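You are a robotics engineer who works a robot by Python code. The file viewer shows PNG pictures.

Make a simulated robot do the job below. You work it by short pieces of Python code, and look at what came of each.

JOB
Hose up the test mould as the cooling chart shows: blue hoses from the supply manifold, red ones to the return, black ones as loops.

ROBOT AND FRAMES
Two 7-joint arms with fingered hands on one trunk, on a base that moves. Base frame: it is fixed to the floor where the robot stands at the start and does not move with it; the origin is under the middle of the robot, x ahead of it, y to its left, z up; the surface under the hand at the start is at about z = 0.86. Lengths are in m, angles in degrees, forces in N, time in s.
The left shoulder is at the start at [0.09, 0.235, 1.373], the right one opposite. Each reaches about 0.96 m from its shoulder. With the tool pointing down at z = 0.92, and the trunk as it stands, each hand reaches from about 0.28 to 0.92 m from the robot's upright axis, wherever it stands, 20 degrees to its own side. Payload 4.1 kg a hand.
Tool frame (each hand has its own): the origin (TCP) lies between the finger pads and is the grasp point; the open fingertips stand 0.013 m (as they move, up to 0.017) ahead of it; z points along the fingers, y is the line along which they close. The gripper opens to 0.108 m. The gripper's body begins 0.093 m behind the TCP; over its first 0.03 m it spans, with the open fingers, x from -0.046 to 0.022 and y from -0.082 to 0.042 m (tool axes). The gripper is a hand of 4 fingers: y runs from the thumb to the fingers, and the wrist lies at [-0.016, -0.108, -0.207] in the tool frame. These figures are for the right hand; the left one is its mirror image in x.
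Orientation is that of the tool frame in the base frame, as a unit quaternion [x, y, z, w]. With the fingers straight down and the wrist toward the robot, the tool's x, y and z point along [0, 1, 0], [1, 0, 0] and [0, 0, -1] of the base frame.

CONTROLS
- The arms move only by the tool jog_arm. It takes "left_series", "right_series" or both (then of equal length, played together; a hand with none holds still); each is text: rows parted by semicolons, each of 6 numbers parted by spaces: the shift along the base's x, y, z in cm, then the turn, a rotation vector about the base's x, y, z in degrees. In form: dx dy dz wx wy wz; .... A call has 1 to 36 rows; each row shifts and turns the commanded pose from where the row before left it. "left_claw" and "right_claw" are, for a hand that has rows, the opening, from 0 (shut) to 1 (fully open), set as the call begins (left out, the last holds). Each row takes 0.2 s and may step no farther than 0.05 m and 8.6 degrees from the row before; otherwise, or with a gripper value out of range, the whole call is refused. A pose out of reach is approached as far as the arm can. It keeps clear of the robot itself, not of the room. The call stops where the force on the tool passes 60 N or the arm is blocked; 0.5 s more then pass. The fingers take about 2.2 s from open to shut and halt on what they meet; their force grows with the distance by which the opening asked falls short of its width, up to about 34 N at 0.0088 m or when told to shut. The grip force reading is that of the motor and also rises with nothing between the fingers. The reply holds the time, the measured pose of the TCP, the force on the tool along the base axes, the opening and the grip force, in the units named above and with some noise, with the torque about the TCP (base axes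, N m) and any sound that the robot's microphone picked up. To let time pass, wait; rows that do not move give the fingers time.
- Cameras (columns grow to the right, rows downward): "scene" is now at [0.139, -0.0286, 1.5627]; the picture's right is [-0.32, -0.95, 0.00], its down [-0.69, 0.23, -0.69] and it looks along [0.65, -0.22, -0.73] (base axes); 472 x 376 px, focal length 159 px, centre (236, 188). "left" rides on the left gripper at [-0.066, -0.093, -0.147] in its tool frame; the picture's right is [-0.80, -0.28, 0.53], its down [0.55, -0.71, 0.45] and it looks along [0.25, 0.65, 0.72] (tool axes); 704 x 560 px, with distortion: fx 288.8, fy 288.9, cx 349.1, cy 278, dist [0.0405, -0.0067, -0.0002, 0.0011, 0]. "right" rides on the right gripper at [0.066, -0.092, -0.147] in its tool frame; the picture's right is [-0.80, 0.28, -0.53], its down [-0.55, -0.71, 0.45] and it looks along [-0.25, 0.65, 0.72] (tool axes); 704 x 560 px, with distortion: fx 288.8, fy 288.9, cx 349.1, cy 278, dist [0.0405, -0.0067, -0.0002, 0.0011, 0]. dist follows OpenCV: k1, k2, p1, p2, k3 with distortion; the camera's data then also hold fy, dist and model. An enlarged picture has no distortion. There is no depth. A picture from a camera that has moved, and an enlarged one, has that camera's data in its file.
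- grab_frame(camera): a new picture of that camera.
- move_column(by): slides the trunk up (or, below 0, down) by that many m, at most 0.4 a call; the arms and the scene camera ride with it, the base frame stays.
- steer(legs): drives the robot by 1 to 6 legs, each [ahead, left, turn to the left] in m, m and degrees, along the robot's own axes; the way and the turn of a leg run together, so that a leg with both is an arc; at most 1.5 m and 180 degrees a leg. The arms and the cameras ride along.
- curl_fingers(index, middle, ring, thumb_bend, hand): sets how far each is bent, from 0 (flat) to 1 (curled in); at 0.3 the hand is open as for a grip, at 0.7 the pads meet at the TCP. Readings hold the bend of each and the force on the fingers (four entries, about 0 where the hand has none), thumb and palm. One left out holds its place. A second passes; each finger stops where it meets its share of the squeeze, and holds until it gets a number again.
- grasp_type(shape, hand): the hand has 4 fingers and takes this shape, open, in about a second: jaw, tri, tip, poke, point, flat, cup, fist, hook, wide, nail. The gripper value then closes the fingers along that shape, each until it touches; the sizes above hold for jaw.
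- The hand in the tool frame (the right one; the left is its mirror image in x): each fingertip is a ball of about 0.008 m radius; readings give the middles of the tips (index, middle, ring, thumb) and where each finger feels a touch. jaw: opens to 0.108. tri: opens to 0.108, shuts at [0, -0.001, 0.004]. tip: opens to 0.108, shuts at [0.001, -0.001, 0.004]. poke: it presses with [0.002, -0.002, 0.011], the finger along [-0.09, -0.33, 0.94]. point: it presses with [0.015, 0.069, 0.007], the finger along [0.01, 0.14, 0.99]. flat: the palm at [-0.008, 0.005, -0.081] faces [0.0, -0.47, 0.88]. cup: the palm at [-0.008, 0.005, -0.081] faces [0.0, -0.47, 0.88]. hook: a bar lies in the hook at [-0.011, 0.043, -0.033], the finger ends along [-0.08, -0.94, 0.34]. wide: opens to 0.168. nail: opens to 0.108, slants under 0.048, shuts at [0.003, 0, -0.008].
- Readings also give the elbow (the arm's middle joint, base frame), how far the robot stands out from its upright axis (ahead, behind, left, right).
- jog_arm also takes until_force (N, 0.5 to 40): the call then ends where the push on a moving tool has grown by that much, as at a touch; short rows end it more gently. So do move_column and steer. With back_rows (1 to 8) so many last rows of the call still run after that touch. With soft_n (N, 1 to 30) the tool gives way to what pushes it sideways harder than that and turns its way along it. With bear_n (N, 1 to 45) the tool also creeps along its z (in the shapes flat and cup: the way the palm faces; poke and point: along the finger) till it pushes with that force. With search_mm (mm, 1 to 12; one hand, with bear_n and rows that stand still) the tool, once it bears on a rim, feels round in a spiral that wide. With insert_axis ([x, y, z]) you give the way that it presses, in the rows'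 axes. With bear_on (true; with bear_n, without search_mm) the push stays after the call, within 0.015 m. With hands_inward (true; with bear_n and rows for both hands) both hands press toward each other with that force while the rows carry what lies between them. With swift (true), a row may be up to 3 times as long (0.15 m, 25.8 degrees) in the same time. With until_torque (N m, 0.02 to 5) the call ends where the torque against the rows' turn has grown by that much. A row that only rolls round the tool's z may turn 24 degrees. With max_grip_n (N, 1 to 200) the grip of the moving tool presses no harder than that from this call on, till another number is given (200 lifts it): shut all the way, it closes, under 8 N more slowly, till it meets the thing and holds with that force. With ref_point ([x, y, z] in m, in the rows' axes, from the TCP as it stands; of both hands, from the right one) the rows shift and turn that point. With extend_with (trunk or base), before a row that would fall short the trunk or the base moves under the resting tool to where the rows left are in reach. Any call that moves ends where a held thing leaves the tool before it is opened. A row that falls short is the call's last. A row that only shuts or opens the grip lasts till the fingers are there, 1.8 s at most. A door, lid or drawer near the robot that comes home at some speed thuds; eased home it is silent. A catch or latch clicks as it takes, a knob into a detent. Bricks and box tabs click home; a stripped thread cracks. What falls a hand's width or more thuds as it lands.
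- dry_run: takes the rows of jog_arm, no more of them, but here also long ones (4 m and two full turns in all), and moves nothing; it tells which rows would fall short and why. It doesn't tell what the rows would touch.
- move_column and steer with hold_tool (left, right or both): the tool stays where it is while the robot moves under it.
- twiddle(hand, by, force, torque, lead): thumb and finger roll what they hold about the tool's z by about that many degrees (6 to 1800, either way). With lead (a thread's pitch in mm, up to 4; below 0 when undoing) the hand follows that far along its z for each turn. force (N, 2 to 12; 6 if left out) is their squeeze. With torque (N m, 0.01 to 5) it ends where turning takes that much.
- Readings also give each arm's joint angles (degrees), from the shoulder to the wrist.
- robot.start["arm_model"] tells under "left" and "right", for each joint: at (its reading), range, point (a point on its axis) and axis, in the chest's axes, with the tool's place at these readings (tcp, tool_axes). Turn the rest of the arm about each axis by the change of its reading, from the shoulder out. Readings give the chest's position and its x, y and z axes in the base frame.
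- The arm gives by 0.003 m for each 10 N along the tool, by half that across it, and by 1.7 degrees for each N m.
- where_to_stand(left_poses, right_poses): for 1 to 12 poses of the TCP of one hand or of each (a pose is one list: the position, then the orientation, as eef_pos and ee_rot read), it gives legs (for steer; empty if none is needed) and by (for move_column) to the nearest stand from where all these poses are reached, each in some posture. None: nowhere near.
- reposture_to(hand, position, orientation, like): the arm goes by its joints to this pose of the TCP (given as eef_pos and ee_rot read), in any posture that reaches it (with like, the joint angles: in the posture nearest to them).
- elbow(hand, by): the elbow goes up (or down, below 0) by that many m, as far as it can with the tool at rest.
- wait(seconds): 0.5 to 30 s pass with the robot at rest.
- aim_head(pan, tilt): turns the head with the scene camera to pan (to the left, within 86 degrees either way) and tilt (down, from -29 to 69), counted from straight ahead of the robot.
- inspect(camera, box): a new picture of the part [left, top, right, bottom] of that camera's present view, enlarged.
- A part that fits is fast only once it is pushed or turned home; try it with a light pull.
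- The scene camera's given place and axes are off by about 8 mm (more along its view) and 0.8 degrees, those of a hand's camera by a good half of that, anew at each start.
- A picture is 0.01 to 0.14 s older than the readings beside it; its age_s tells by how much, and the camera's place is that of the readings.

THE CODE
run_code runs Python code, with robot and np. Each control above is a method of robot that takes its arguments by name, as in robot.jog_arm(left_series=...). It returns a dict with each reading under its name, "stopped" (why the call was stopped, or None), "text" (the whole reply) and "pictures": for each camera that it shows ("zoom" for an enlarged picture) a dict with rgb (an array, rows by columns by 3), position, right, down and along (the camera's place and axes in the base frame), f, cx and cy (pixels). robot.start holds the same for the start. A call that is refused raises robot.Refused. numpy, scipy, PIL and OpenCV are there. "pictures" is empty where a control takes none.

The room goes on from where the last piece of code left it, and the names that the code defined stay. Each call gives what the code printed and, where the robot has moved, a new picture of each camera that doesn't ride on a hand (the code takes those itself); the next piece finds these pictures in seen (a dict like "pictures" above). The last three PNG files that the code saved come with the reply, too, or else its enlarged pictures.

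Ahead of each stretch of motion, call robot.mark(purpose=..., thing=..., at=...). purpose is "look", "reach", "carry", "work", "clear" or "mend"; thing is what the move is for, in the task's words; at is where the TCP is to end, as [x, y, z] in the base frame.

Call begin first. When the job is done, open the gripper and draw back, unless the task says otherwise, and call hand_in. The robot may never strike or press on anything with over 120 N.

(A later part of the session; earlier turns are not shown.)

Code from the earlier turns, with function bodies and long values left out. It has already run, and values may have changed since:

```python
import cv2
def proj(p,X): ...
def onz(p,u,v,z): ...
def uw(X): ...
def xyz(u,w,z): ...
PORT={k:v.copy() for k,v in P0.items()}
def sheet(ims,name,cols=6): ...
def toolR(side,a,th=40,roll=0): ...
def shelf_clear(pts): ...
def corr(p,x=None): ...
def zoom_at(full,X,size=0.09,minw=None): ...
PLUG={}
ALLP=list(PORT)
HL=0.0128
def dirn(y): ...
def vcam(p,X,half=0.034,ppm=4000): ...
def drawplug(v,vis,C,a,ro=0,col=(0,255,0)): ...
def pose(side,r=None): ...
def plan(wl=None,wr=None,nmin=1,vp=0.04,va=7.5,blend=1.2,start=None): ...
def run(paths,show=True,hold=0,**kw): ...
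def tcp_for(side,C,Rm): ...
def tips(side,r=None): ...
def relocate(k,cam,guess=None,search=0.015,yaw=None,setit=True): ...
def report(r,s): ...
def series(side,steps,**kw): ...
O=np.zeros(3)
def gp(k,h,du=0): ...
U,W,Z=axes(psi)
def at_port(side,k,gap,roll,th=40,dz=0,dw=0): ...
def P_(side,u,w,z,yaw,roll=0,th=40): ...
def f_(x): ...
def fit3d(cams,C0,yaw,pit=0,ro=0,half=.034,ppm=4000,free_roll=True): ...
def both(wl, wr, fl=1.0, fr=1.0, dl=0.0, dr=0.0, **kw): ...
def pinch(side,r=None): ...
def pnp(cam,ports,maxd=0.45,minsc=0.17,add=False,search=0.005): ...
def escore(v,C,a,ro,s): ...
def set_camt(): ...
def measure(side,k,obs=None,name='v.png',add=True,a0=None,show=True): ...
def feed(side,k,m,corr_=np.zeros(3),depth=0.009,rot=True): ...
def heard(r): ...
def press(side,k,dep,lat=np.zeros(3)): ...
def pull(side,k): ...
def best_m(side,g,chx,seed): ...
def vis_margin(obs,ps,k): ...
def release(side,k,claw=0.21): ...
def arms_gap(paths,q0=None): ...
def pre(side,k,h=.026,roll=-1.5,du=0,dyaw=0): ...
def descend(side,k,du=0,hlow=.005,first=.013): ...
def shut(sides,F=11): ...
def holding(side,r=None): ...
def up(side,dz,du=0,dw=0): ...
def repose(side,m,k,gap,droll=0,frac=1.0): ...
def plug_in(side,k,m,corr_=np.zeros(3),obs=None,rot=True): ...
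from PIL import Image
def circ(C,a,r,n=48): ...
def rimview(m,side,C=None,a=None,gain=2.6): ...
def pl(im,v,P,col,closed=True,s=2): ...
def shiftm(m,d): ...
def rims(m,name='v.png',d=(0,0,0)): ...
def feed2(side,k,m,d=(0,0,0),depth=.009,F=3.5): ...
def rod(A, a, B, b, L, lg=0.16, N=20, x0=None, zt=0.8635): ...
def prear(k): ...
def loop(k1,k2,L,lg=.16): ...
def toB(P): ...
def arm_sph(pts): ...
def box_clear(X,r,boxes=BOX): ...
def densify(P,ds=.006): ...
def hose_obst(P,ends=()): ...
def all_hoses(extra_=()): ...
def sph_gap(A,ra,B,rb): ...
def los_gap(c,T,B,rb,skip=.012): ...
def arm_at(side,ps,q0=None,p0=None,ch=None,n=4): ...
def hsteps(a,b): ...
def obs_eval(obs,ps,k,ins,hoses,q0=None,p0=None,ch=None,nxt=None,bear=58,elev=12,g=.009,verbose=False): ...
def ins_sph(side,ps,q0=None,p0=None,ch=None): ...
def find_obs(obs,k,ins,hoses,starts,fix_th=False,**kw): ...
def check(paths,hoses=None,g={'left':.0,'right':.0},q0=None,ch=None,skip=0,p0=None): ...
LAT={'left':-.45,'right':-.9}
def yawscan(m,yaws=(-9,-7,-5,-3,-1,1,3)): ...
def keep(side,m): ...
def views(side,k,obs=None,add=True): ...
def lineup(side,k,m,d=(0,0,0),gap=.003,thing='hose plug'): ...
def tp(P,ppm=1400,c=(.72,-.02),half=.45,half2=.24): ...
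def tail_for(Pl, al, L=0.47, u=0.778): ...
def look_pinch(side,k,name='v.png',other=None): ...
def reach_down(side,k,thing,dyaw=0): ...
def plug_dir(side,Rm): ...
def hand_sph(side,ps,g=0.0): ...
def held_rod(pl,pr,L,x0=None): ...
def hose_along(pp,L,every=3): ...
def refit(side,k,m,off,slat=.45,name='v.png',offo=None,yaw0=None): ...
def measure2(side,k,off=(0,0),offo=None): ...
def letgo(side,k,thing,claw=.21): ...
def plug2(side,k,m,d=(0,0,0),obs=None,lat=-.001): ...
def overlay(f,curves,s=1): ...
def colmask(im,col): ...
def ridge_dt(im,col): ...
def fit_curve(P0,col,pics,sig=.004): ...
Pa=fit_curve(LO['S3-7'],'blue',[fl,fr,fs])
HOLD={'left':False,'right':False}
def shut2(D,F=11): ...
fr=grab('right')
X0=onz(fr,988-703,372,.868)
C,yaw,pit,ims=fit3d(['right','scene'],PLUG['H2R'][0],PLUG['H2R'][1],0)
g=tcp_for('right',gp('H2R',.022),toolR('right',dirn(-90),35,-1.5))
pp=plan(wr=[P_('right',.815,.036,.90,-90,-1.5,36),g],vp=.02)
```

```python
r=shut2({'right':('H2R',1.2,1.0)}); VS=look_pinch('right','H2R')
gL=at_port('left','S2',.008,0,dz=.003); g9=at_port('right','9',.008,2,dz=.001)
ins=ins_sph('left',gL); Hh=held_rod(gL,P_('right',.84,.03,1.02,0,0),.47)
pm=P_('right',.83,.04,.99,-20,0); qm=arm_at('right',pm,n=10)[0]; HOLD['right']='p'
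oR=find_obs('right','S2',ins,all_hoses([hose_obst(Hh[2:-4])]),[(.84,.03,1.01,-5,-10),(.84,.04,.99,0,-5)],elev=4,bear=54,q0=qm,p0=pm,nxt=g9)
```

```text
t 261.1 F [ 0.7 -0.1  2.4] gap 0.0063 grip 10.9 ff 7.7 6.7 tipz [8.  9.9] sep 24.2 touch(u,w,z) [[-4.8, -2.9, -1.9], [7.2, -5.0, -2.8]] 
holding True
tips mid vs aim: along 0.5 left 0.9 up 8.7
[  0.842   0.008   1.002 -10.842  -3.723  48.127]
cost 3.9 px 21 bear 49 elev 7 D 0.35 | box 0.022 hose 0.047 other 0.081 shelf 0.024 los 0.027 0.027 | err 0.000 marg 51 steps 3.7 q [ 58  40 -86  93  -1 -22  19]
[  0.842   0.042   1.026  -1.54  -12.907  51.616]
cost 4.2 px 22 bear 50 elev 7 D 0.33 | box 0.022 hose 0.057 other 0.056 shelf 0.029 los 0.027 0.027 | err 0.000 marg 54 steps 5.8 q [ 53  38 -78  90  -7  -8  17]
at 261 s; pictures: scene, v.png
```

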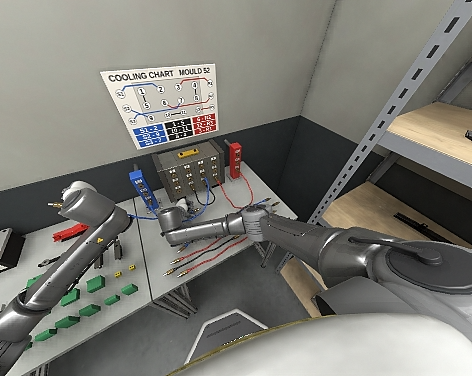

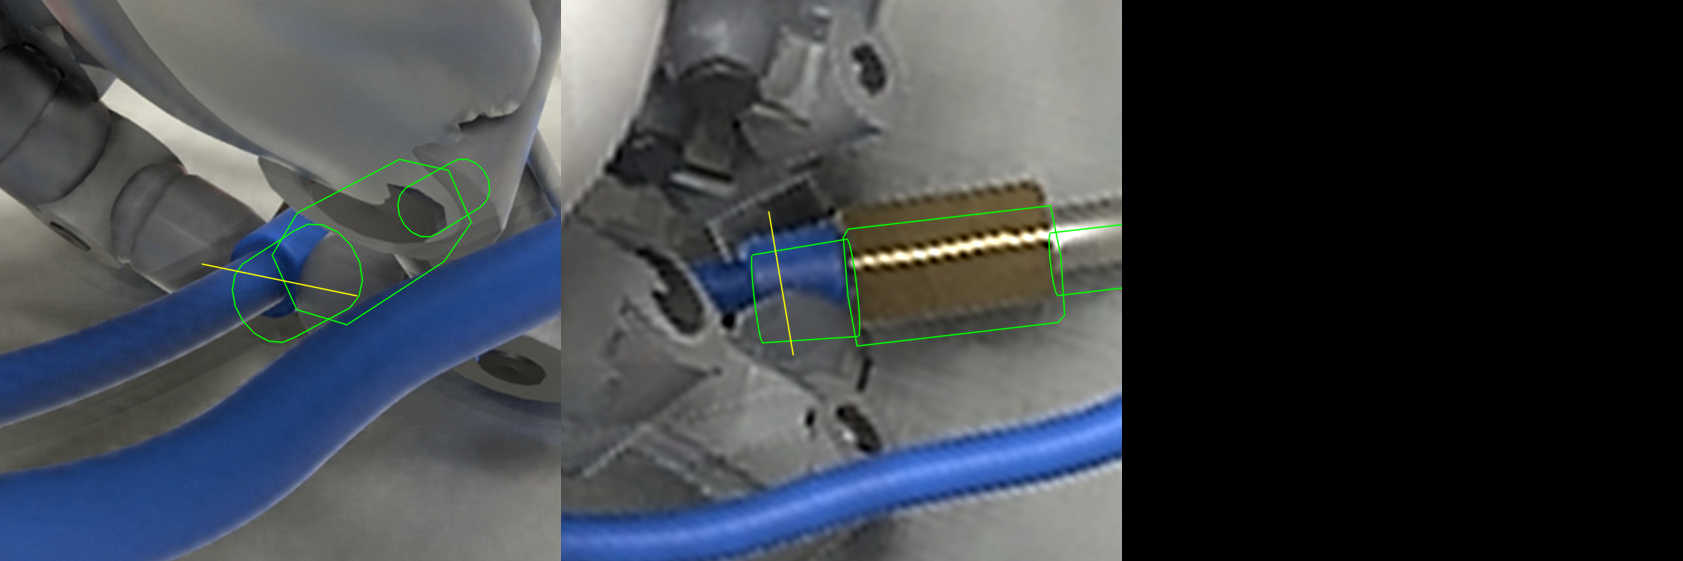

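```python
oR=P_('right',.842,.025,1.012,-6,-8,49); obs_eval('right',oR,'S2',ins,all_hoses([hose_obst(Hh[2:-4])]),verbose=True,q0=qm,p0=pm,elev=4,bear=54)
wl=[P_('left',.83,.33,1.08,42,0,52),P_('left',.835,.235,1.02,12,0,42),gL]
wr=[up('right',.022,du=.006,dw=.006),P_('right',.82,.068,.93,-84,-2,36),P_('right',.82,.065,.985,-60,-4,40),P_('right',.83,.04,1.01,-28,-7,46),oR]
HOLD={'left':'p','right':'p'}
pp=both(wl,wr,fl=1,fr=1,vp=.022,va=6); Q=check(pp,skip=3); hose_along(pp,.47,4)
```

```text
cost 5.6 px 12 bear 50 elev 7 D 0.34 | box 0.021 hose 0.053 other 0.067 shelf 0.025 los 0.027 0.027 | err 0.000 marg 52 steps 2.4 q [ 56  39 -83  92  -3 -15  18]
19 rows {'l box': (0.008, 19), 'l tab': (0.137, 19), 'l -err': (-0.0, 19), 'l marg': (15.322, 0), 'r box': (0.021, 19), 'r tab': (0.012, 0), 'r -err': (-0.0, 19), 'r marg': (27.495, 4), 'shelf': (0.025, 19), 'arms': (0.059, 4), 'l hose': (0.042, 19), 'r hose': (0.024, 4)}
{'left': [31, 48, -48, 109, 36, -42, -30], 'right': [58, 39, -86, 90, -10, -13, 27]}
0 span 0.446 mid [0.801 0.245 0.96 ] minz 0.880 box 0.087 hoses 0.010 hands 0.042 0.032
4 span 0.342 mid [0.743 0.273 0.922] minz 0.892 box 0.044 hoses 0.010 hands 0.037 0.038
8 span 0.269 mid [0.695 0.24  0.923] minz 0.910 box 0.065 hoses 0.023 hands 0.034 0.038
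12 span 0.223 mid [0.675 0.188 0.923] minz 0.919 box 0.094 hoses 0.046 hands 0.035 0.036
16 span 0.189 mid [0.674 0.139 0.918] minz 0.918 box 0.092 hoses 0.051 hands 0.038 0.036
19 span 0.175 mid [0.683 0.12  0.913] minz 0.913 box 0.080 hoses 0.046 hands 0.039 0.037
at 261 s; pictures: none, as the robot has not moved
```

```python
oR=P_('right',.842,.010,1.003,-10.8,-4,48); wr[-1]=oR; wr[-2]=P_('right',.83,.035,1.005,-30,-4,46)
pp=both(wl,wr,fl=1,fr=1,vp=.022,va=6); Q=check(pp,skip=3)
robot.mark(purpose='carry',thing='blue hose to S2 and port 9',at=[float(x) for x in gL[0]])
r=run(pp,hold=2); report(r,'left'); report(r,'right')
if holding('left'): m=measure('left','S2',show=False); rims(m)
```

```text
18 rows {'l box': (0.008, 18), 'l tab': (0.137, 18), 'l -err': (-0.0, 18), 'l marg': (15.322, 0), 'r box': (0.022, 18), 'r tab': (0.012, 0), 'r -err': (-0.0, 18), 'r marg': (27.509, 4), 'shelf': (0.025, 18), 'arms': (0.06, 4), 'l hose': (0.042, 18), 'r hose': (0.024, 4)}
{'left': [31, 48, -48, 109, 36, -42, -30], 'right': [60, 40, -88, 93, -4, -21, 24]}
t 265.6 stopped None ["left joints allow a turn about the tool's z of: [240.0, -70.0]", "right joints allow a turn about the tool's z of: [80.0, -60.0]"]
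  left uwz [0.8603 0.1984 0.9925] F [-0.9  0.2  0.1] gap 0.0023 grip 5.3 q [ 31  48 -47 110  36 -42 -30] elb [0.522 0.574 1.15 ]
  right uwz [0.8491 0.0086 0.9962] F [ 0.9  1.  -0.8] gap 0.006 grip 5.3 q [ 59  40 -88  94  -5 -22  24] elb [ 0.476 -0.331  1.234]
t 265.6 F [ 0.  -0.1 -0.1] gap 0.0023 grip 5.3 ff 4.7 5.2 tipz [136.  137.2] sep 20.6 touch(u,w,z) [[0.6, 5.5, -0.9], [1.7, -6.5, -1.2]] 
t 265.6 F [-0.2 -0.  -0.3] gap 0.006 grip 5.3 ff 5.3 5.7 tipz [139.8 139.9] sep 23.2 touch(u,w,z) [[-0.5, -4.8, 0.4], [1.8, 6.7, 0.1]] 
ports ['3', '6', '9', 'S1'] 0.8 ['2', '3', '9', 'S2'] 0.5 | in hand [ 1.6  0.5 -3.6  3.4 -0.5] score 49 | tip-port [-9.8 -5.4 -2.6] yaw -3.5 pitch -0.7 | pinch vs reading [-1.7 -1.7 -2. ]
at 266 s; pictures: scene, v.png
```

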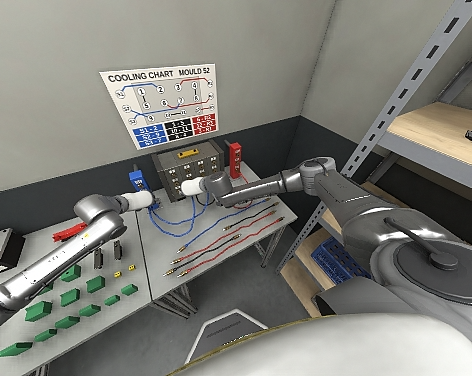

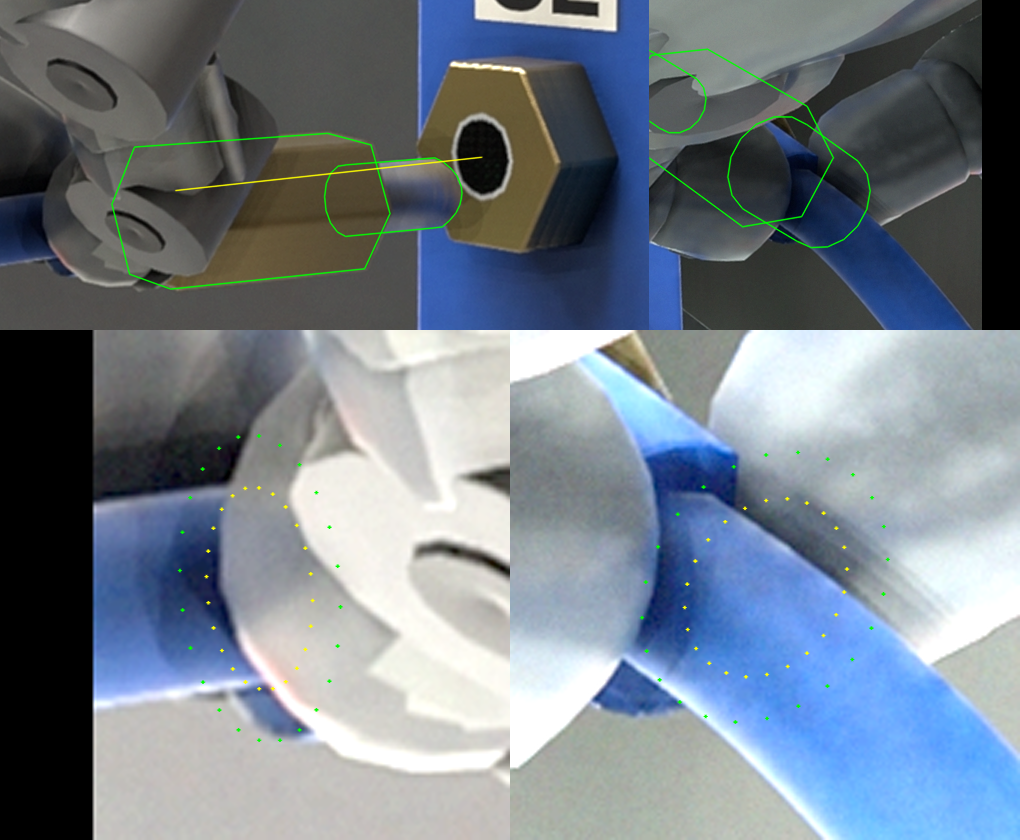

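```python
m2=refit('left','S2',m,(-95,-6),offo=28); yawscan(m2,(-6,-4,-2,0,2,4))
```

```text
fit in hand [ 3.1 -2.  -4.1  2.  -0.6] score 51 | tip-port [-6.9 -1.8 -3.2] yaw -2.1 pitch -0.8
[(-6, np.float64(51.6)), (-4, np.float64(52.3)), (-2, np.float64(51.4)), (0, np.float64(49.1)), (2, np.float64(47.1)), (4, np.float64(45.5))]
at 266 s; pictures: v.png
```

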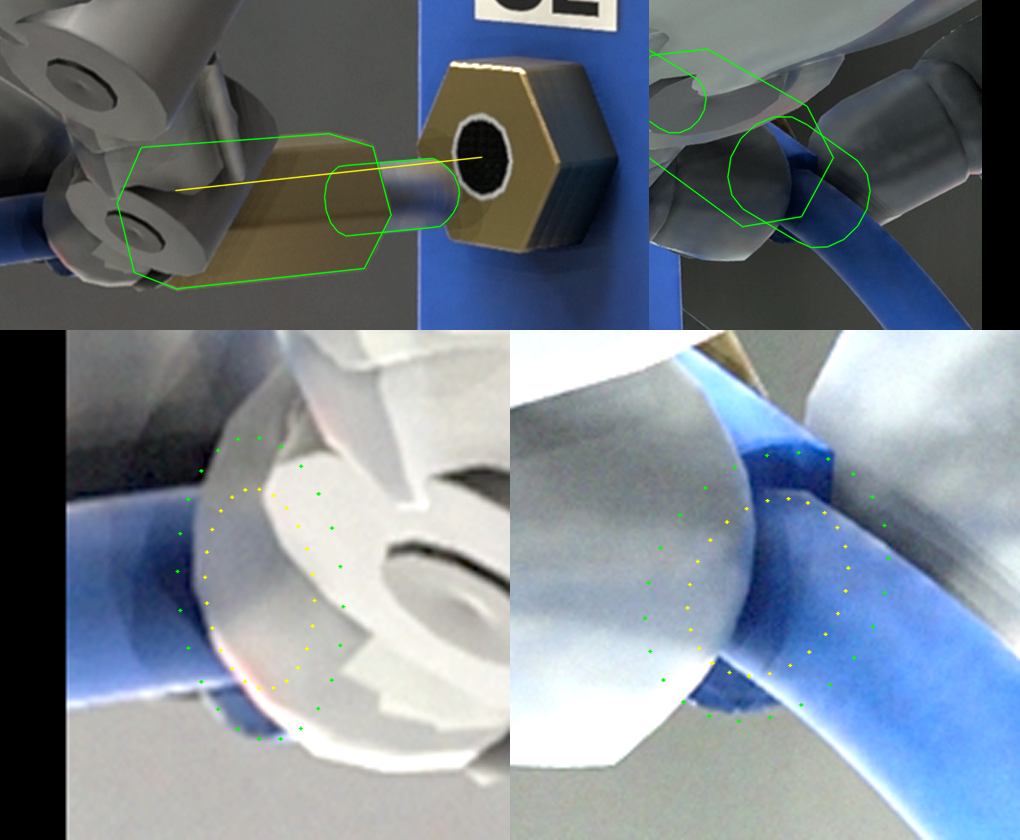

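```python
LAT['left']=-1.4; LAT['right']=-.3
keep('left',m2); r=lineup('left','S2',m2,d=(-.2,-.3,0),thing='blue hose plug'); m=measure2('left','S2')
```

```text
t 266.4 F [-0.5  0.5 -0.6] gap 0.0023 grip 5.6 ff 4.8 5.1 tipz [137.7 138.8] sep 20.6 touch(u,w,z) [[1.1, 4.6, -0.1], [1.2, -7.4, -1.4]] 
ports ['6', '9', 'S1'] 0.4 ['2', '3', '9', 'S2'] 0.4 | pinch vs reading [-0.3 -2.1 -0.8]
slide (np.float64(-0.5), np.float64(0.0))
fit in hand [ 2.7 -2.2 -4.1  2.1 -0.5] score 45 | tip-port [-3.2 -0.3  0.5] yaw -0.4 pitch 0.3
at 266 s; pictures: scene, v.png
```

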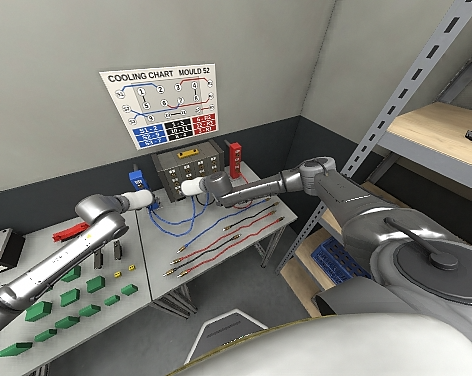

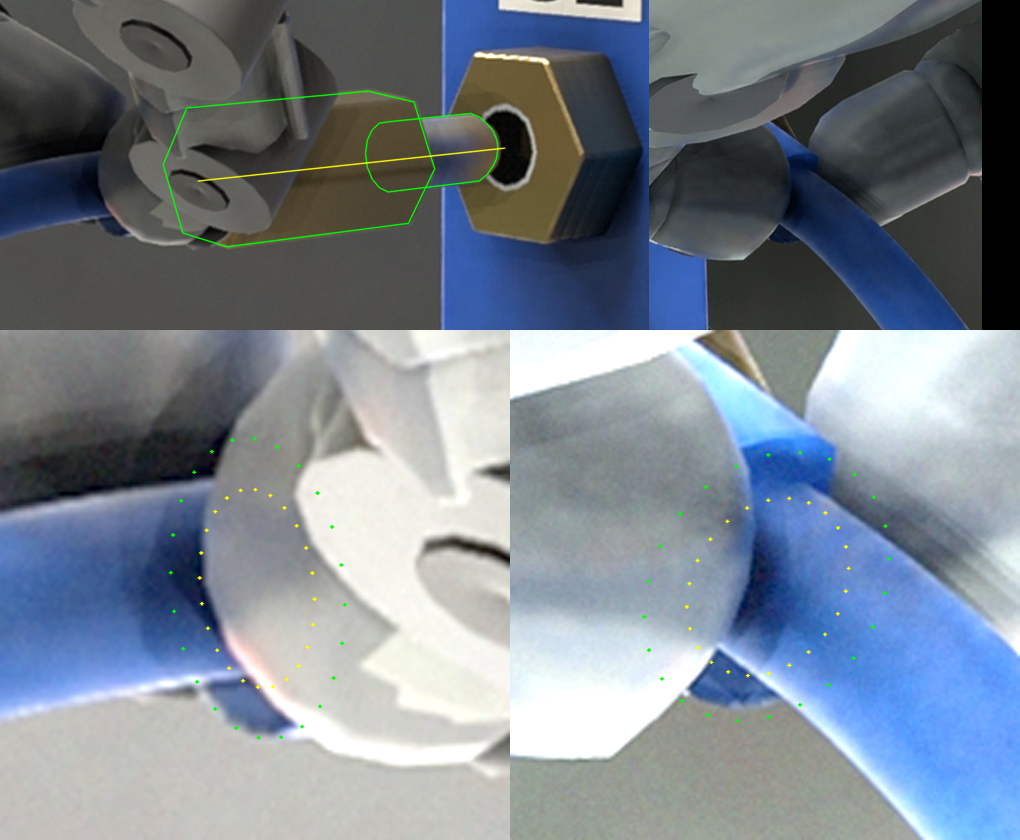

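```python
def press(side,k,dep,lat=np.zeros(3)):
    tot=max(0.015-dep+0.0105,-.0323-(pinch(side)-PORT[k])@U+.009); n=int(np.ceil(tot/.0022))
    r=series(side,[U*tot/n+lat/3]*3+[U*tot/n]*(n-3)+[O],until_force=28,max_grip_n=25,**{side+'_claw':0}); report(r,side); print(heard(r),'pinch-port',np.round(uw(pinch(side)-PORT[k])*1000,1))
    return r
ok=plug2('left','S2',m,(.2,.4,0)); print(ok)
```

```text
t 268.6 F [-0.1  0.9  0.3] gap 0.0024 grip 8.6 ff 6.7 7.7 tipz [137.9 139. ] sep 20.6 touch(u,w,z) [[0.1, 5.3, -0.3], [3.6, -5.5, -3.2]] stopped in row 7 (left hand): the force on the tool changed by as much as was asked; the commanded pose now lies on the row's line, as far along as the tool got
depth mm 6.9 []
t 271.5 F [-6.6 -0.1  4.6] gap 0.0019 grip 24.9 ff 22.4 27.2 tipz [141.4 142.5] sep 17.9 touch(u,w,z) [[3.1, 3.5, -8.0], [4.4, -5.0, -9.0]] stopped in row 11 (left hand): the force on the tool changed by as much as was asked; the commanded pose now lies on the row's line, as far along as the tool got
[] pinch-port [-37.6  -2.7   7.3]
False
at 272 s; pictures: scene, v.png
```

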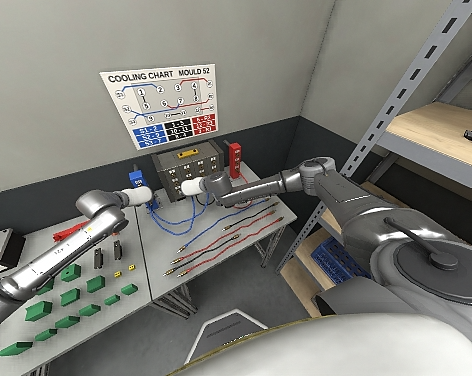

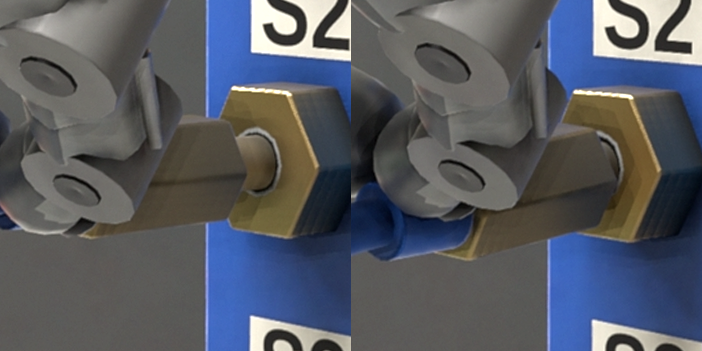

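```python
robot.mark(purpose='mend',thing='blue hose plug stuck tilted in S2: pinch it level',at=[float(x) for x in pose('left')[0]-Z*.006])
r=series('left',[-U*.002,-U*.001-Z*.002+W*.0007,-Z*.0025+W*.0007,O],left_claw=.14,max_grip_n=11); report(r,'left'); print('pinch-port',np.round(uw(pinch('left')-PORT['S2'])*1000,1))
def port_look(side,k,name='v.png'):
    obs='left' if side=='right' else 'right'
    fb,xb,pb,eb=pnp(obs,ALLP); X=PORT[k]-U*.022; v=vcam(corr(zoom_at(fb,X,size=.12),xb),X,.036,9000); vis=np.clip(v['rgb']*1.5,0,255).astype(np.uint8)
    drawplug(v,vis,PORT[k]-U*HL,U); 
    fo,xo,po,eo=pnp(side,ALLP); X=PORT[k]-U*.036; v2=vcam(corr(zoom_at(fo,X,size=.1),xo),X,.025,9000); vis2=np.clip(v2['rgb']*1.6,0,255).astype(np.uint8); drawplug(v2,vis2,PORT[k]-U*HL,U)
    for vv,im in ((v,vis),(v2,vis2)): cv2.line(im,*[tuple(int(x*16) for x in proj(vv,p)) for p in tips(side)[[0,3]]],(255,255,0),1,cv2.LINE_AA,4)
    Image.fromarray(np.hstack([vis[99:550],vis2[:451]])).save(name)
port_look('left','S2')
```

```text
t 272.9 F [ 0.2  0.2 -0.3] gap 0.0176 grip 0.0 ff 0.1 0.0 tipz [132.4 134.3] sep 35.1 touch(u,w,z) [None, None] 
pinch-port [-38.4   0.2  -0.8]
at 273 s; pictures: scene, v.png
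```

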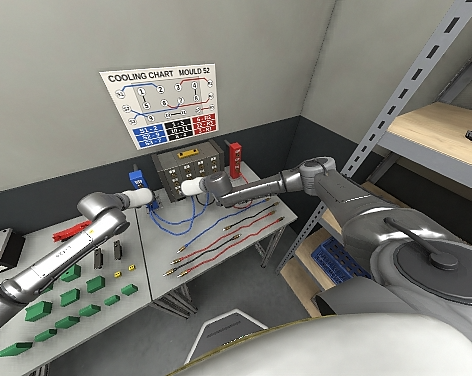

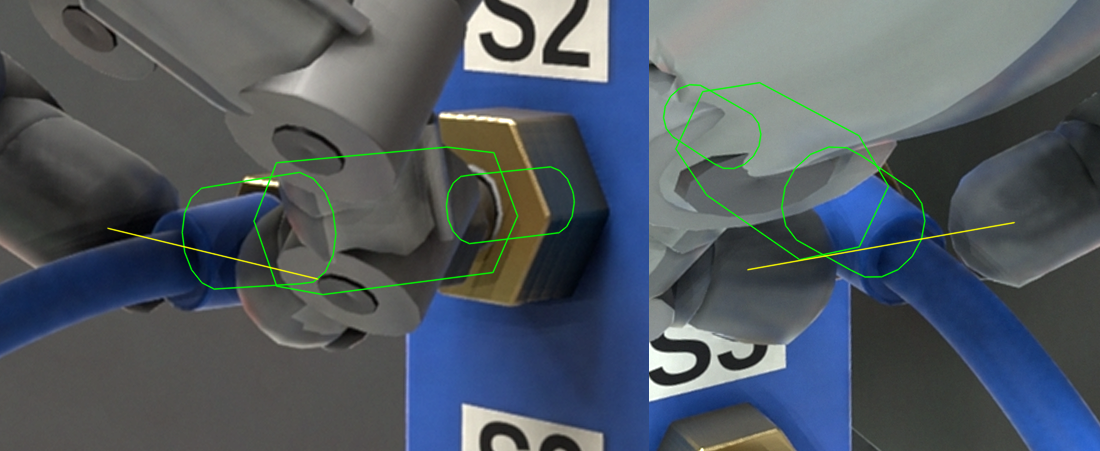

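```python
r=series('left',[-Z*.0013+U*.0003,O,O],left_claw=0,max_grip_n=11); report(r,'left')
if holding('left'):
    robot.mark(purpose='work',thing='blue hose plug home in S2',at=[float(x) for x in pose('left')[0]+U*.005])
    r=series('left',[Z*.0012,Z*.0012+U*.001]+[U*.002]*6+[O],until_force=28,max_grip_n=25,left_claw=0); report(r,'left'); print(heard(r),'pinch-port',np.round(uw(pinch('left')-PORT['S2'])*1000,1))
    if any('snap' in l for l in heard(r)): r=pull('left','S2')
port_look('left','S2')
```

```text
t 274.0 F [0.  0.1 0.6] gap 0.0071 grip 4.7 ff 6.4 6.1 tipz [132.1 135. ] sep 22.6 touch(u,w,z) [[1.8, 5.7, 1.8], [0.0, -5.7, -0.8]] 
t 276.3 F [-15.1   2.2  -2.9] gap 0.0083 grip 25.4 ff 21.9 31.5 tipz [131.4 134.4] sep 20.5 touch(u,w,z) [[-1.2, 4.3, 1.1], [5.7, -5.6, -2.1]] 
['heard: snap'] pinch-port [-31.5   1.   -1.5]
t 278.1 F [ 4.3 -0.1 -1.6] gap 0.0055 grip 25.0 ff 20.9 19.8 tipz [134.4 134.6] sep 20.4 touch(u,w,z) [[-0.2, 4.6, 0.5], [1.0, -5.0, 1.2]] 
[] moved back 0.1 pinch-port [-31.6   1.5   0.7]
at 278 s; pictures: scene, v.png
```

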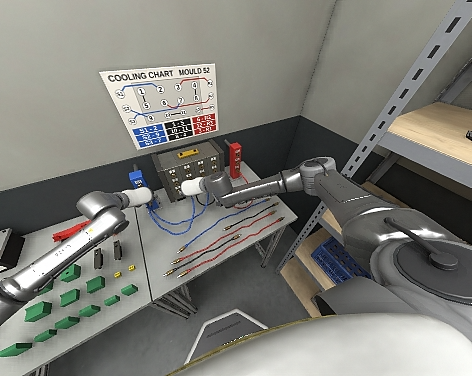

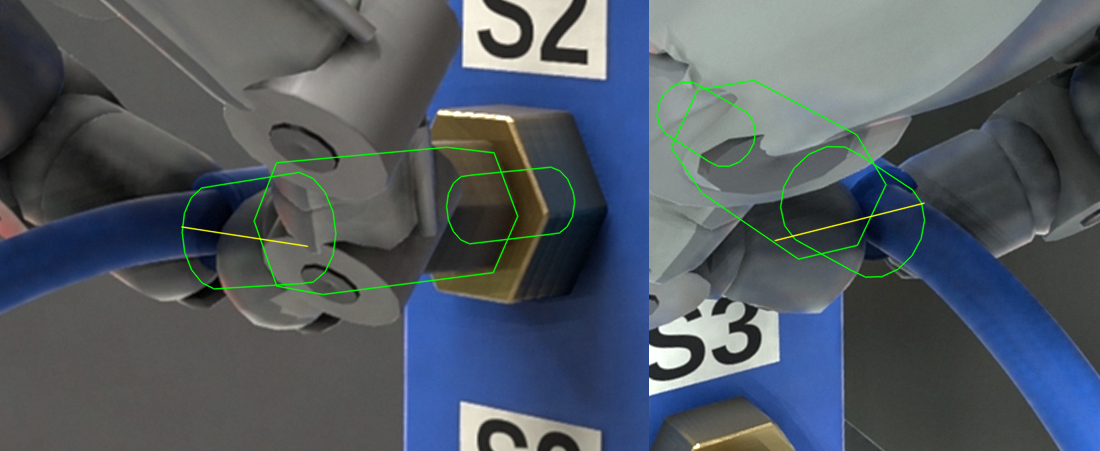

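```python
HOLD={'left':False,'right':'p'}
g9=at_port('right','9',.008,3,dz=0); ins=ins_sph('right',g9); print(np.round(arm_at('right',g9)[0]),shelf_clear(arm_at('right',g9)[2]),sph_gap(*hand_sph('right',at_port('right','9',-.015,3)),*all_hoses()))
Hh=held_rod('S2',g9,.47); hz=all_hoses([hose_obst(Hh[:-3],('S2',))])
oL=find_obs('left','9',ins,hz,[(.87,.27,.95,15,0),(.87,.26,1.0,5,-5),(.86,.29,.92,20,0),(.84,.2,1.06,0,-20)],elev=6,bear=54)
```

```text
[  71.   30. -105.   79.   10.   -7.   20.] 0.09935446400147209 0.022896359251466315
[ 0.874  0.277  0.944 23.885 -3.281 37.225]
cost 2.6 px 53 bear 53 elev 13 D 0.33 | box 0.022 hose 0.012 other 0.110 shelf 1.000 los 0.008 0.018 | err 0.000 marg 42 steps 2.9 q [ 20  40 -37 102  17 -45 -15]
[  0.879   0.204   1.016   1.484 -13.793  59.821]
cost 2.2 px 86 bear 53 elev 13 D 0.31 | box 0.024 hose 0.012 other 0.051 shelf 1.000 los 0.008 0.017 | err 0.000 marg 40 steps 3.1 q [ 17  38 -36 104  13 -20 -32]
[ 0.876  0.277  0.953 22.469 -2.215 41.706]
cost 2.5 px 53 bear 53 elev 13 D 0.33 | box 0.022 hose 0.012 other 0.111 shelf 1.000 los 0.008 0.018 | err 0.000 marg 41 steps 2.7 q [ 19  40 -37 103  13 -45 -16]
[  0.88    0.206   1.016   5.09  -17.969  60.485]
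cost 2.4 px 101 bear 51 elev 12 D 0.30 | box 0.022 hose 0.012 other 0.055 shelf 1.000 los 0.008 0.017 | err 0.000 marg 41 steps 3.6 q [ 14  33 -32 103   8 -19 -29]
at 278 s; pictures: none, as the robot has not moved
```

```python
g9=at_port('right','9',.008,-6,dz=0); oL=P_('left',.874,.279,.957,22.5,-2.2,41.7)
letgo('left','S2','blue hose plug')
wl=[up('left',.033,du=-.010),P_('left',.868,.265,1.005,14,-1,41),oL]; wr=[P_('right',.845,.045,.975,-4,-5,43),g9]
pp=both(wl,wr,fl=.95,fr=.8,dr=.2,vp=.022,va=6); Q=check(pp,all_hoses([hose_obst(Hh[:8],('S2',))]),g={'left':.009,'right':0},skip=3)
robot.mark(purpose='carry',thing='blue hose plug to port 9',at=[float(x) for x in g9[0]])
r=run(pp,hold=2); report(r,'right')
if holding('right'): m=measure('right','9',show=False); rims(m)
```

```text
t 279.2 F [ 0.3  0.2 -0.3] gap 0.0224 grip 0.0 ff 0.0 0.0 tipz [132.9 135.6] sep 40.4 touch(u,w,z) [None, None] 
10 rows {'l box': (0.02, 0), 'l tab': (0.098, 10), 'l -err': (-0.0, 10), 'l marg': (33.678, 5), 'r box': (0.008, 10), 'r tab': (0.084, 10), 'r -err': (-0.0, 10), 'r marg': (51.078, 0), 'shelf': (0.025, 2), 'arms': (0.076, 1), 'l hose': (0.002, 7), 'r hose': (0.015, 10)}
{'left': [19, 41, -37, 104, 12, -45, -15], 'right': [63, 31, -96, 76, 4, 0, 21]}
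t 281.6 stopped None ["left joints allow a turn about the tool's z of: [250.0, -60.0]", "right joints allow a turn about the tool's z of: [70.0, -270.0]"]
  left uwz [0.8794 0.2836 0.9517] F [ 0.2  0.1 -0.7] gap 0.022 grip 0.0 q [ 19  42 -37 105  13 -45 -15] elb [0.461 0.561 1.091]
  right uwz [0.8617 0.0558 0.9362] F [-0.9 -0.4  0.5] gap 0.0059 grip 5.2 q [ 63  32 -95  77   4  -1  20] elb [ 0.507 -0.282  1.226]
t 281.6 F [ 0.1  0.1 -0.4] gap 0.0059 grip 5.2 ff 5.3 5.7 tipz [81.1 80.5] sep 23.2 touch(u,w,z) [[-0.0, -4.4, 0.8], [1.2, 7.1, 0.7]] 
ports ['2', '5', '6'] 0.5 ['1', '2', '5', '9'] 0.4 | in hand [-0.7 -0.1 -1.   1.8  7.3] score 40 | tip-port [-10.7   2.5   6.5] yaw 0.8 pitch 7.5 | pinch vs reading [-1.2  1.3 -1. ]
at 282 s; pictures: scene, v.png
```

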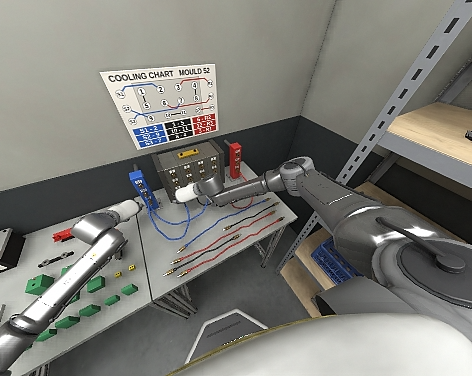

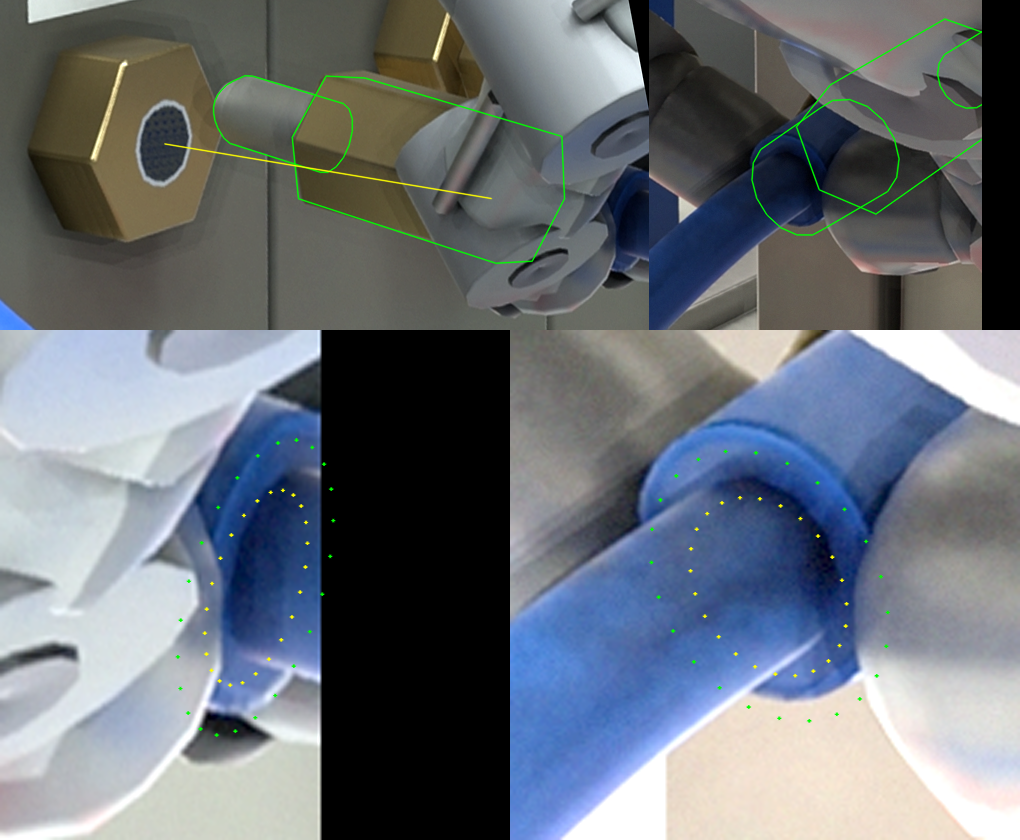

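```python
m2=refit('right','9',m,(-6,-26),offo=11,name='a.png'); yawscan(m2,(-3,-1,1,3,5))
keep('right',m2); r=lineup('right','9',m2,thing='blue hose plug'); m=measure2('right','9')
```

```text
fit in hand [-2.3 -0.  -0.8  2.5  6.8] score 40 | tip-port [-11.    3.2   6.6] yaw 1.6 pitch 7.2
[(-3, np.float64(36.3)), (-1, np.float64(38.9)), (1, np.float64(41.3)), (3, np.float64(39.8)), (5, np.float64(37.6))]
t 283.1 F [-0.1 -0.3 -0.4] gap 0.0059 grip 5.3 ff 5.2 5.6 tipz [80.4 79.8] sep 21.9 touch(u,w,z) [[0.1, -5.2, 1.1], [1.3, 5.7, 0.5]] 
ports ['2', '5', '6'] 0.2 ['1', '2', '5', '9'] 0.3 | pinch vs reading [-1.1  1.1 -1. ]
slide (np.float64(0.0), np.float64(-0.5))
fit in hand [-2.4 -0.  -0.5  2.5  7. ] score 42 | tip-port [-4.  -0.3  0.5] yaw 0.2 pitch 0.3
at 283 s; pictures: scene, a.png, v.png
```

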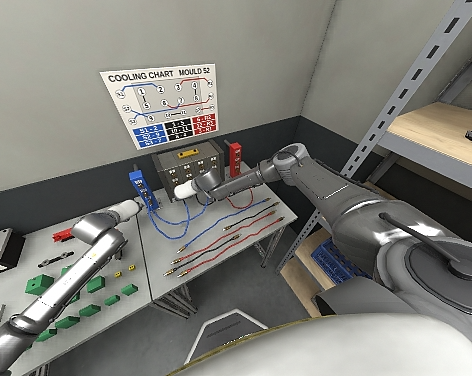

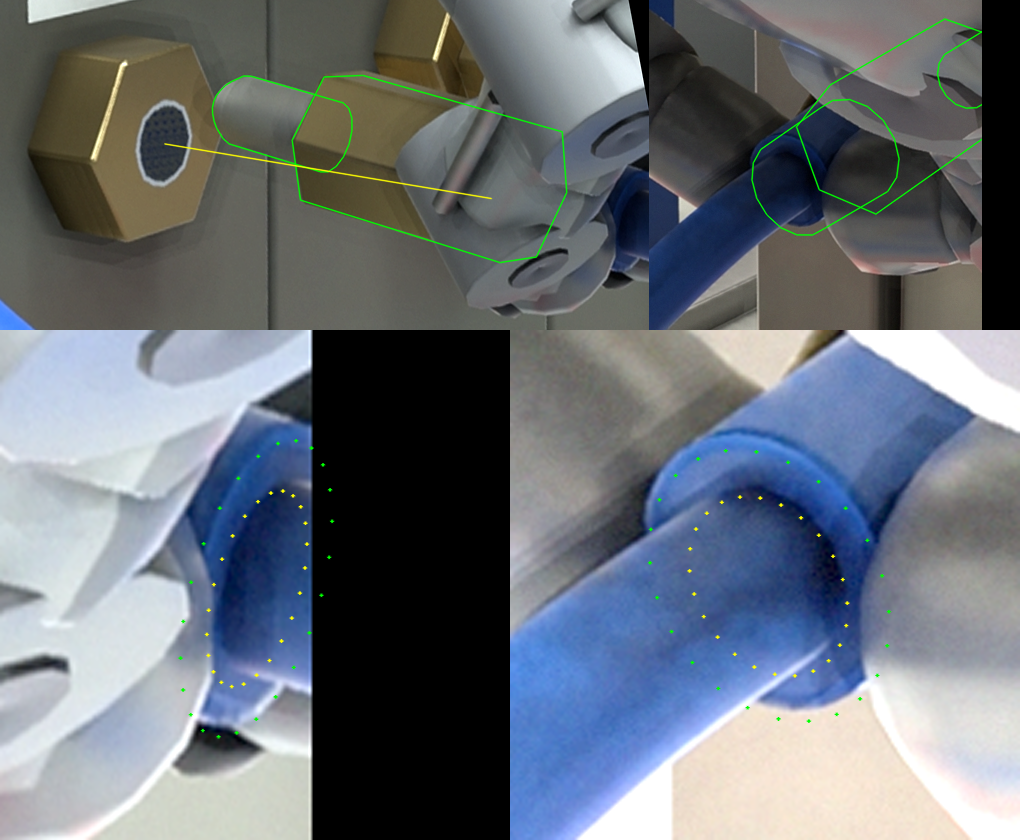

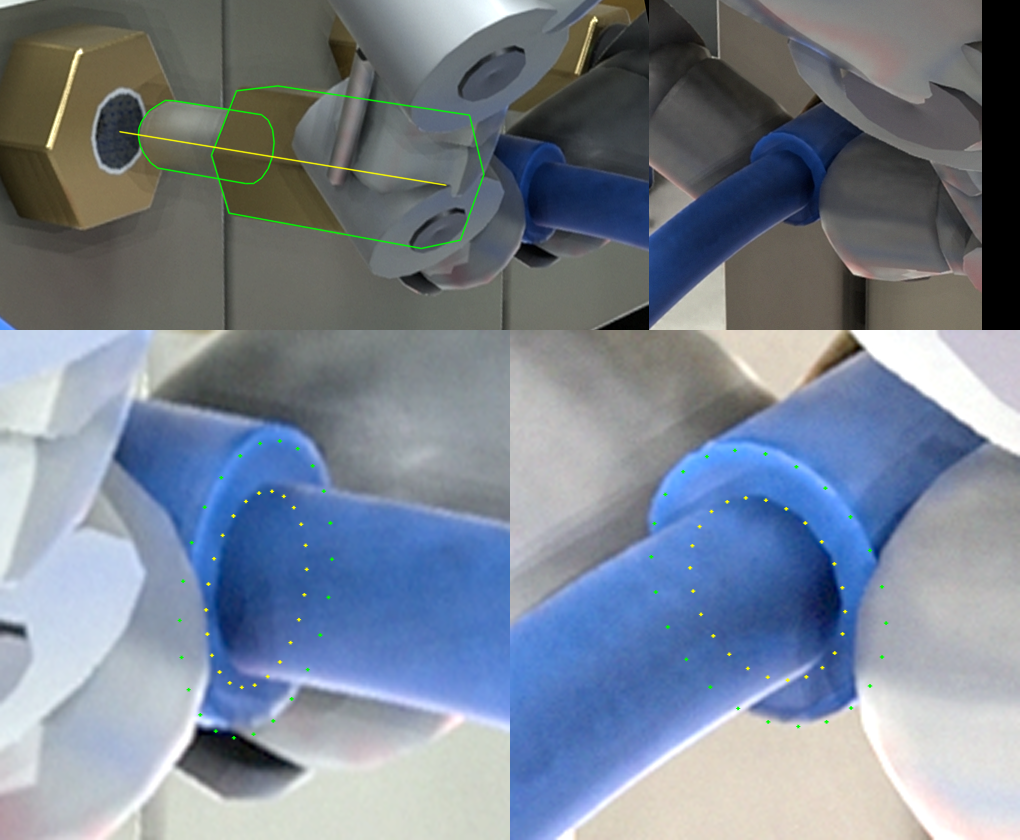

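```python
ok=plug2('right','9',m,(0,0,0),lat=-.0012); print(ok)
```

```text
t 285.5 F [-1.5 -0.3 -0.5] gap 0.0055 grip 8.5 ff 7.9 8.5 tipz [80.4 79.8] sep 21.9 touch(u,w,z) [[1.3, -5.0, 0.4], [3.4, 6.3, 0.2]] stopped in row 8 (right hand): the force on the tool changed by as much as was asked; the commanded pose now lies on the row's line, as far along as the tool got
depth mm 5.2 []
t 288.2 F [-25.   -3.6  -8.7] gap 0.002 grip 24.9 ff 40.9 29.4 tipz [76.  74.9] sep 8.9 touch(u,w,z) [[5.2, -0.7, 0.1], [4.0, 3.5, 1.2]] 
[] pinch-port [-30.4  -1.4  -4.8]
False
at 288 s; pictures: scene, v.png
```

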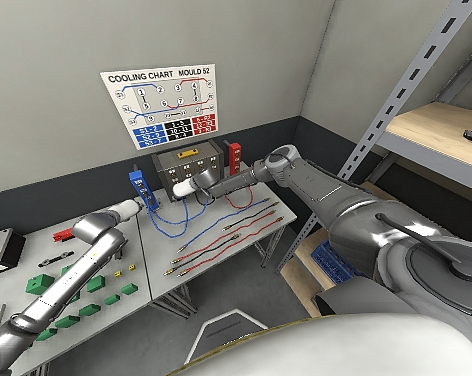

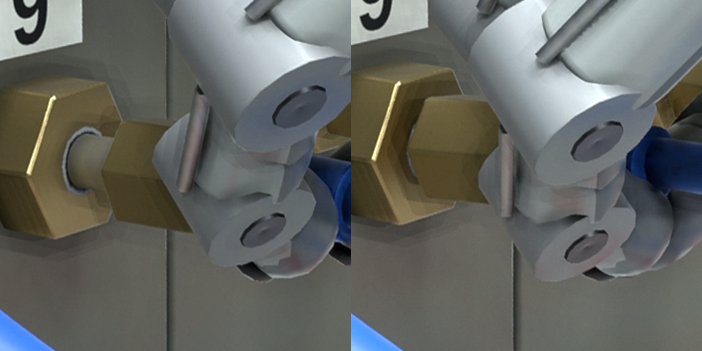

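```python
robot.mark(purpose='mend',thing='blue hose plug stuck tilted in port 9: pinch it level',at=[float(x) for x in pose('right')[0]-U*.005+Z*.003])
r=series('right',[-U*.005,-U*.005,-U*.004,O],right_claw=.14,max_grip_n=11); report(r,'right'); print(heard(r),'pinch-port',np.round(uw(pinch('right')-PORT['9'])*1000,1))
port_look('right','9')
```

```text
t 289.4 F [-0.4 -0.1 -0.8] gap 0.0158 grip 0.0 ff 0.1 0.2 tipz [78.9 77.5] sep 33.1 touch(u,w,z) [None, None] 
[] pinch-port [-34.7   0.   -0.9]
at 289 s; pictures: scene, v.png
```

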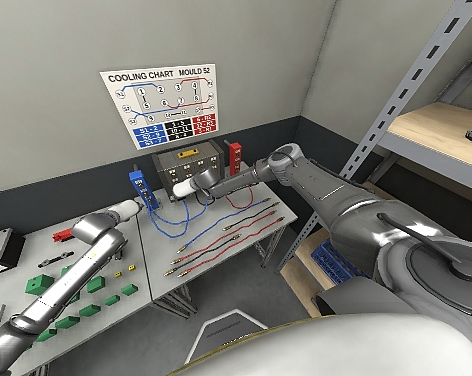

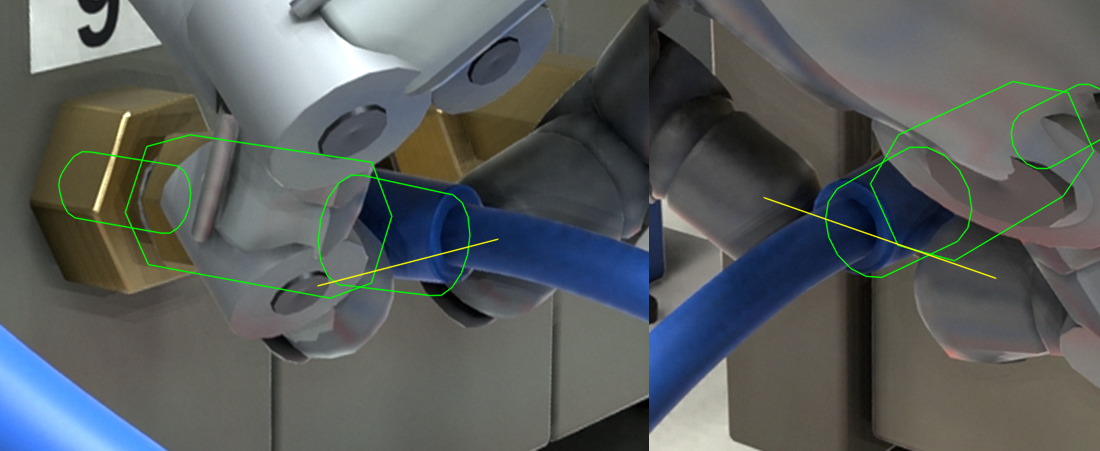

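```python
r=series('right',[Z*.0022-U*.0015,Z*.0021-U*.0015]); r=series('right',[O,O,O],right_claw=0,max_grip_n=11); report(r,'right')
t_=[r['right_touch'][j] for j in (0,3)]
port_look('right','9')
```

```text
t 291.8 F [ 0.4 -0.   0.2] gap 0.0052 grip 10.8 ff 8.4 8.6 tipz [82.1 81.8] sep 21.0 touch(u,w,z) [[-0.4, -5.5, -0.6], [3.8, 5.5, -1.5]]
at 292 s; pictures: scene, v.png
```

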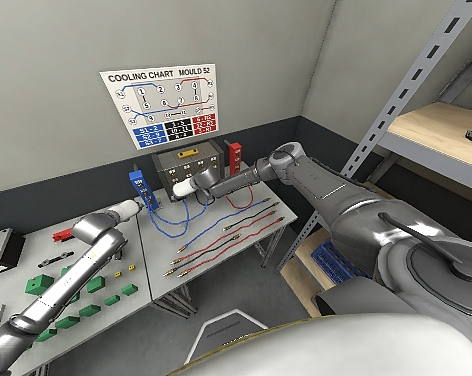

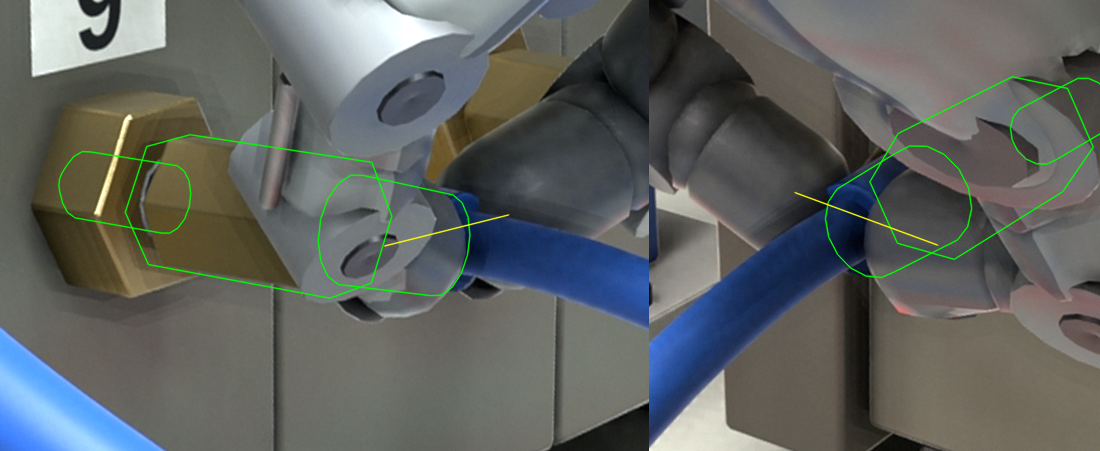

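```python
robot.mark(purpose='work',thing='blue hose plug home in port 9',at=[float(x) for x in pose('right')[0]+U*.006])
tot=-.0323-(pinch('right')-PORT['9'])@U+.009; print(tot)
r=series('right',[U*tot/7-Z*.0005]*2+[U*tot/7]*5+[O],until_force=28,max_grip_n=25,right_claw=0); report(r,'right'); print(heard(r),'pinch-port',np.round(uw(pinch('right')-PORT['9'])*1000,1))
if any('snap' in l for l in heard(r)): r=pull('right','9')
port_look('right','9')
```

```text
0.014105689405461688
t 293.9 F [-21.5  -3.3   0.1] gap 0.008 grip 25.0 ff 24.4 28.6 tipz [79.8 79.3] sep 20.2 touch(u,w,z) [[1.0, -3.9, -0.5], [5.6, 5.0, -1.3]] 
['heard: snap'] pinch-port [-30.2   0.5  -0. ]
t 295.6 F [ 4.7 -0.5  0.7] gap 0.005 grip 25.2 ff 19.8 20.8 tipz [81. 81.] sep 21.7 touch(u,w,z) [[1.1, -5.4, -0.4], [3.1, 6.0, -1.6]] 
[] moved back 2.7 pinch-port [-32.8  -0.6   2.4]
at 296 s; pictures: scene, v.png
```

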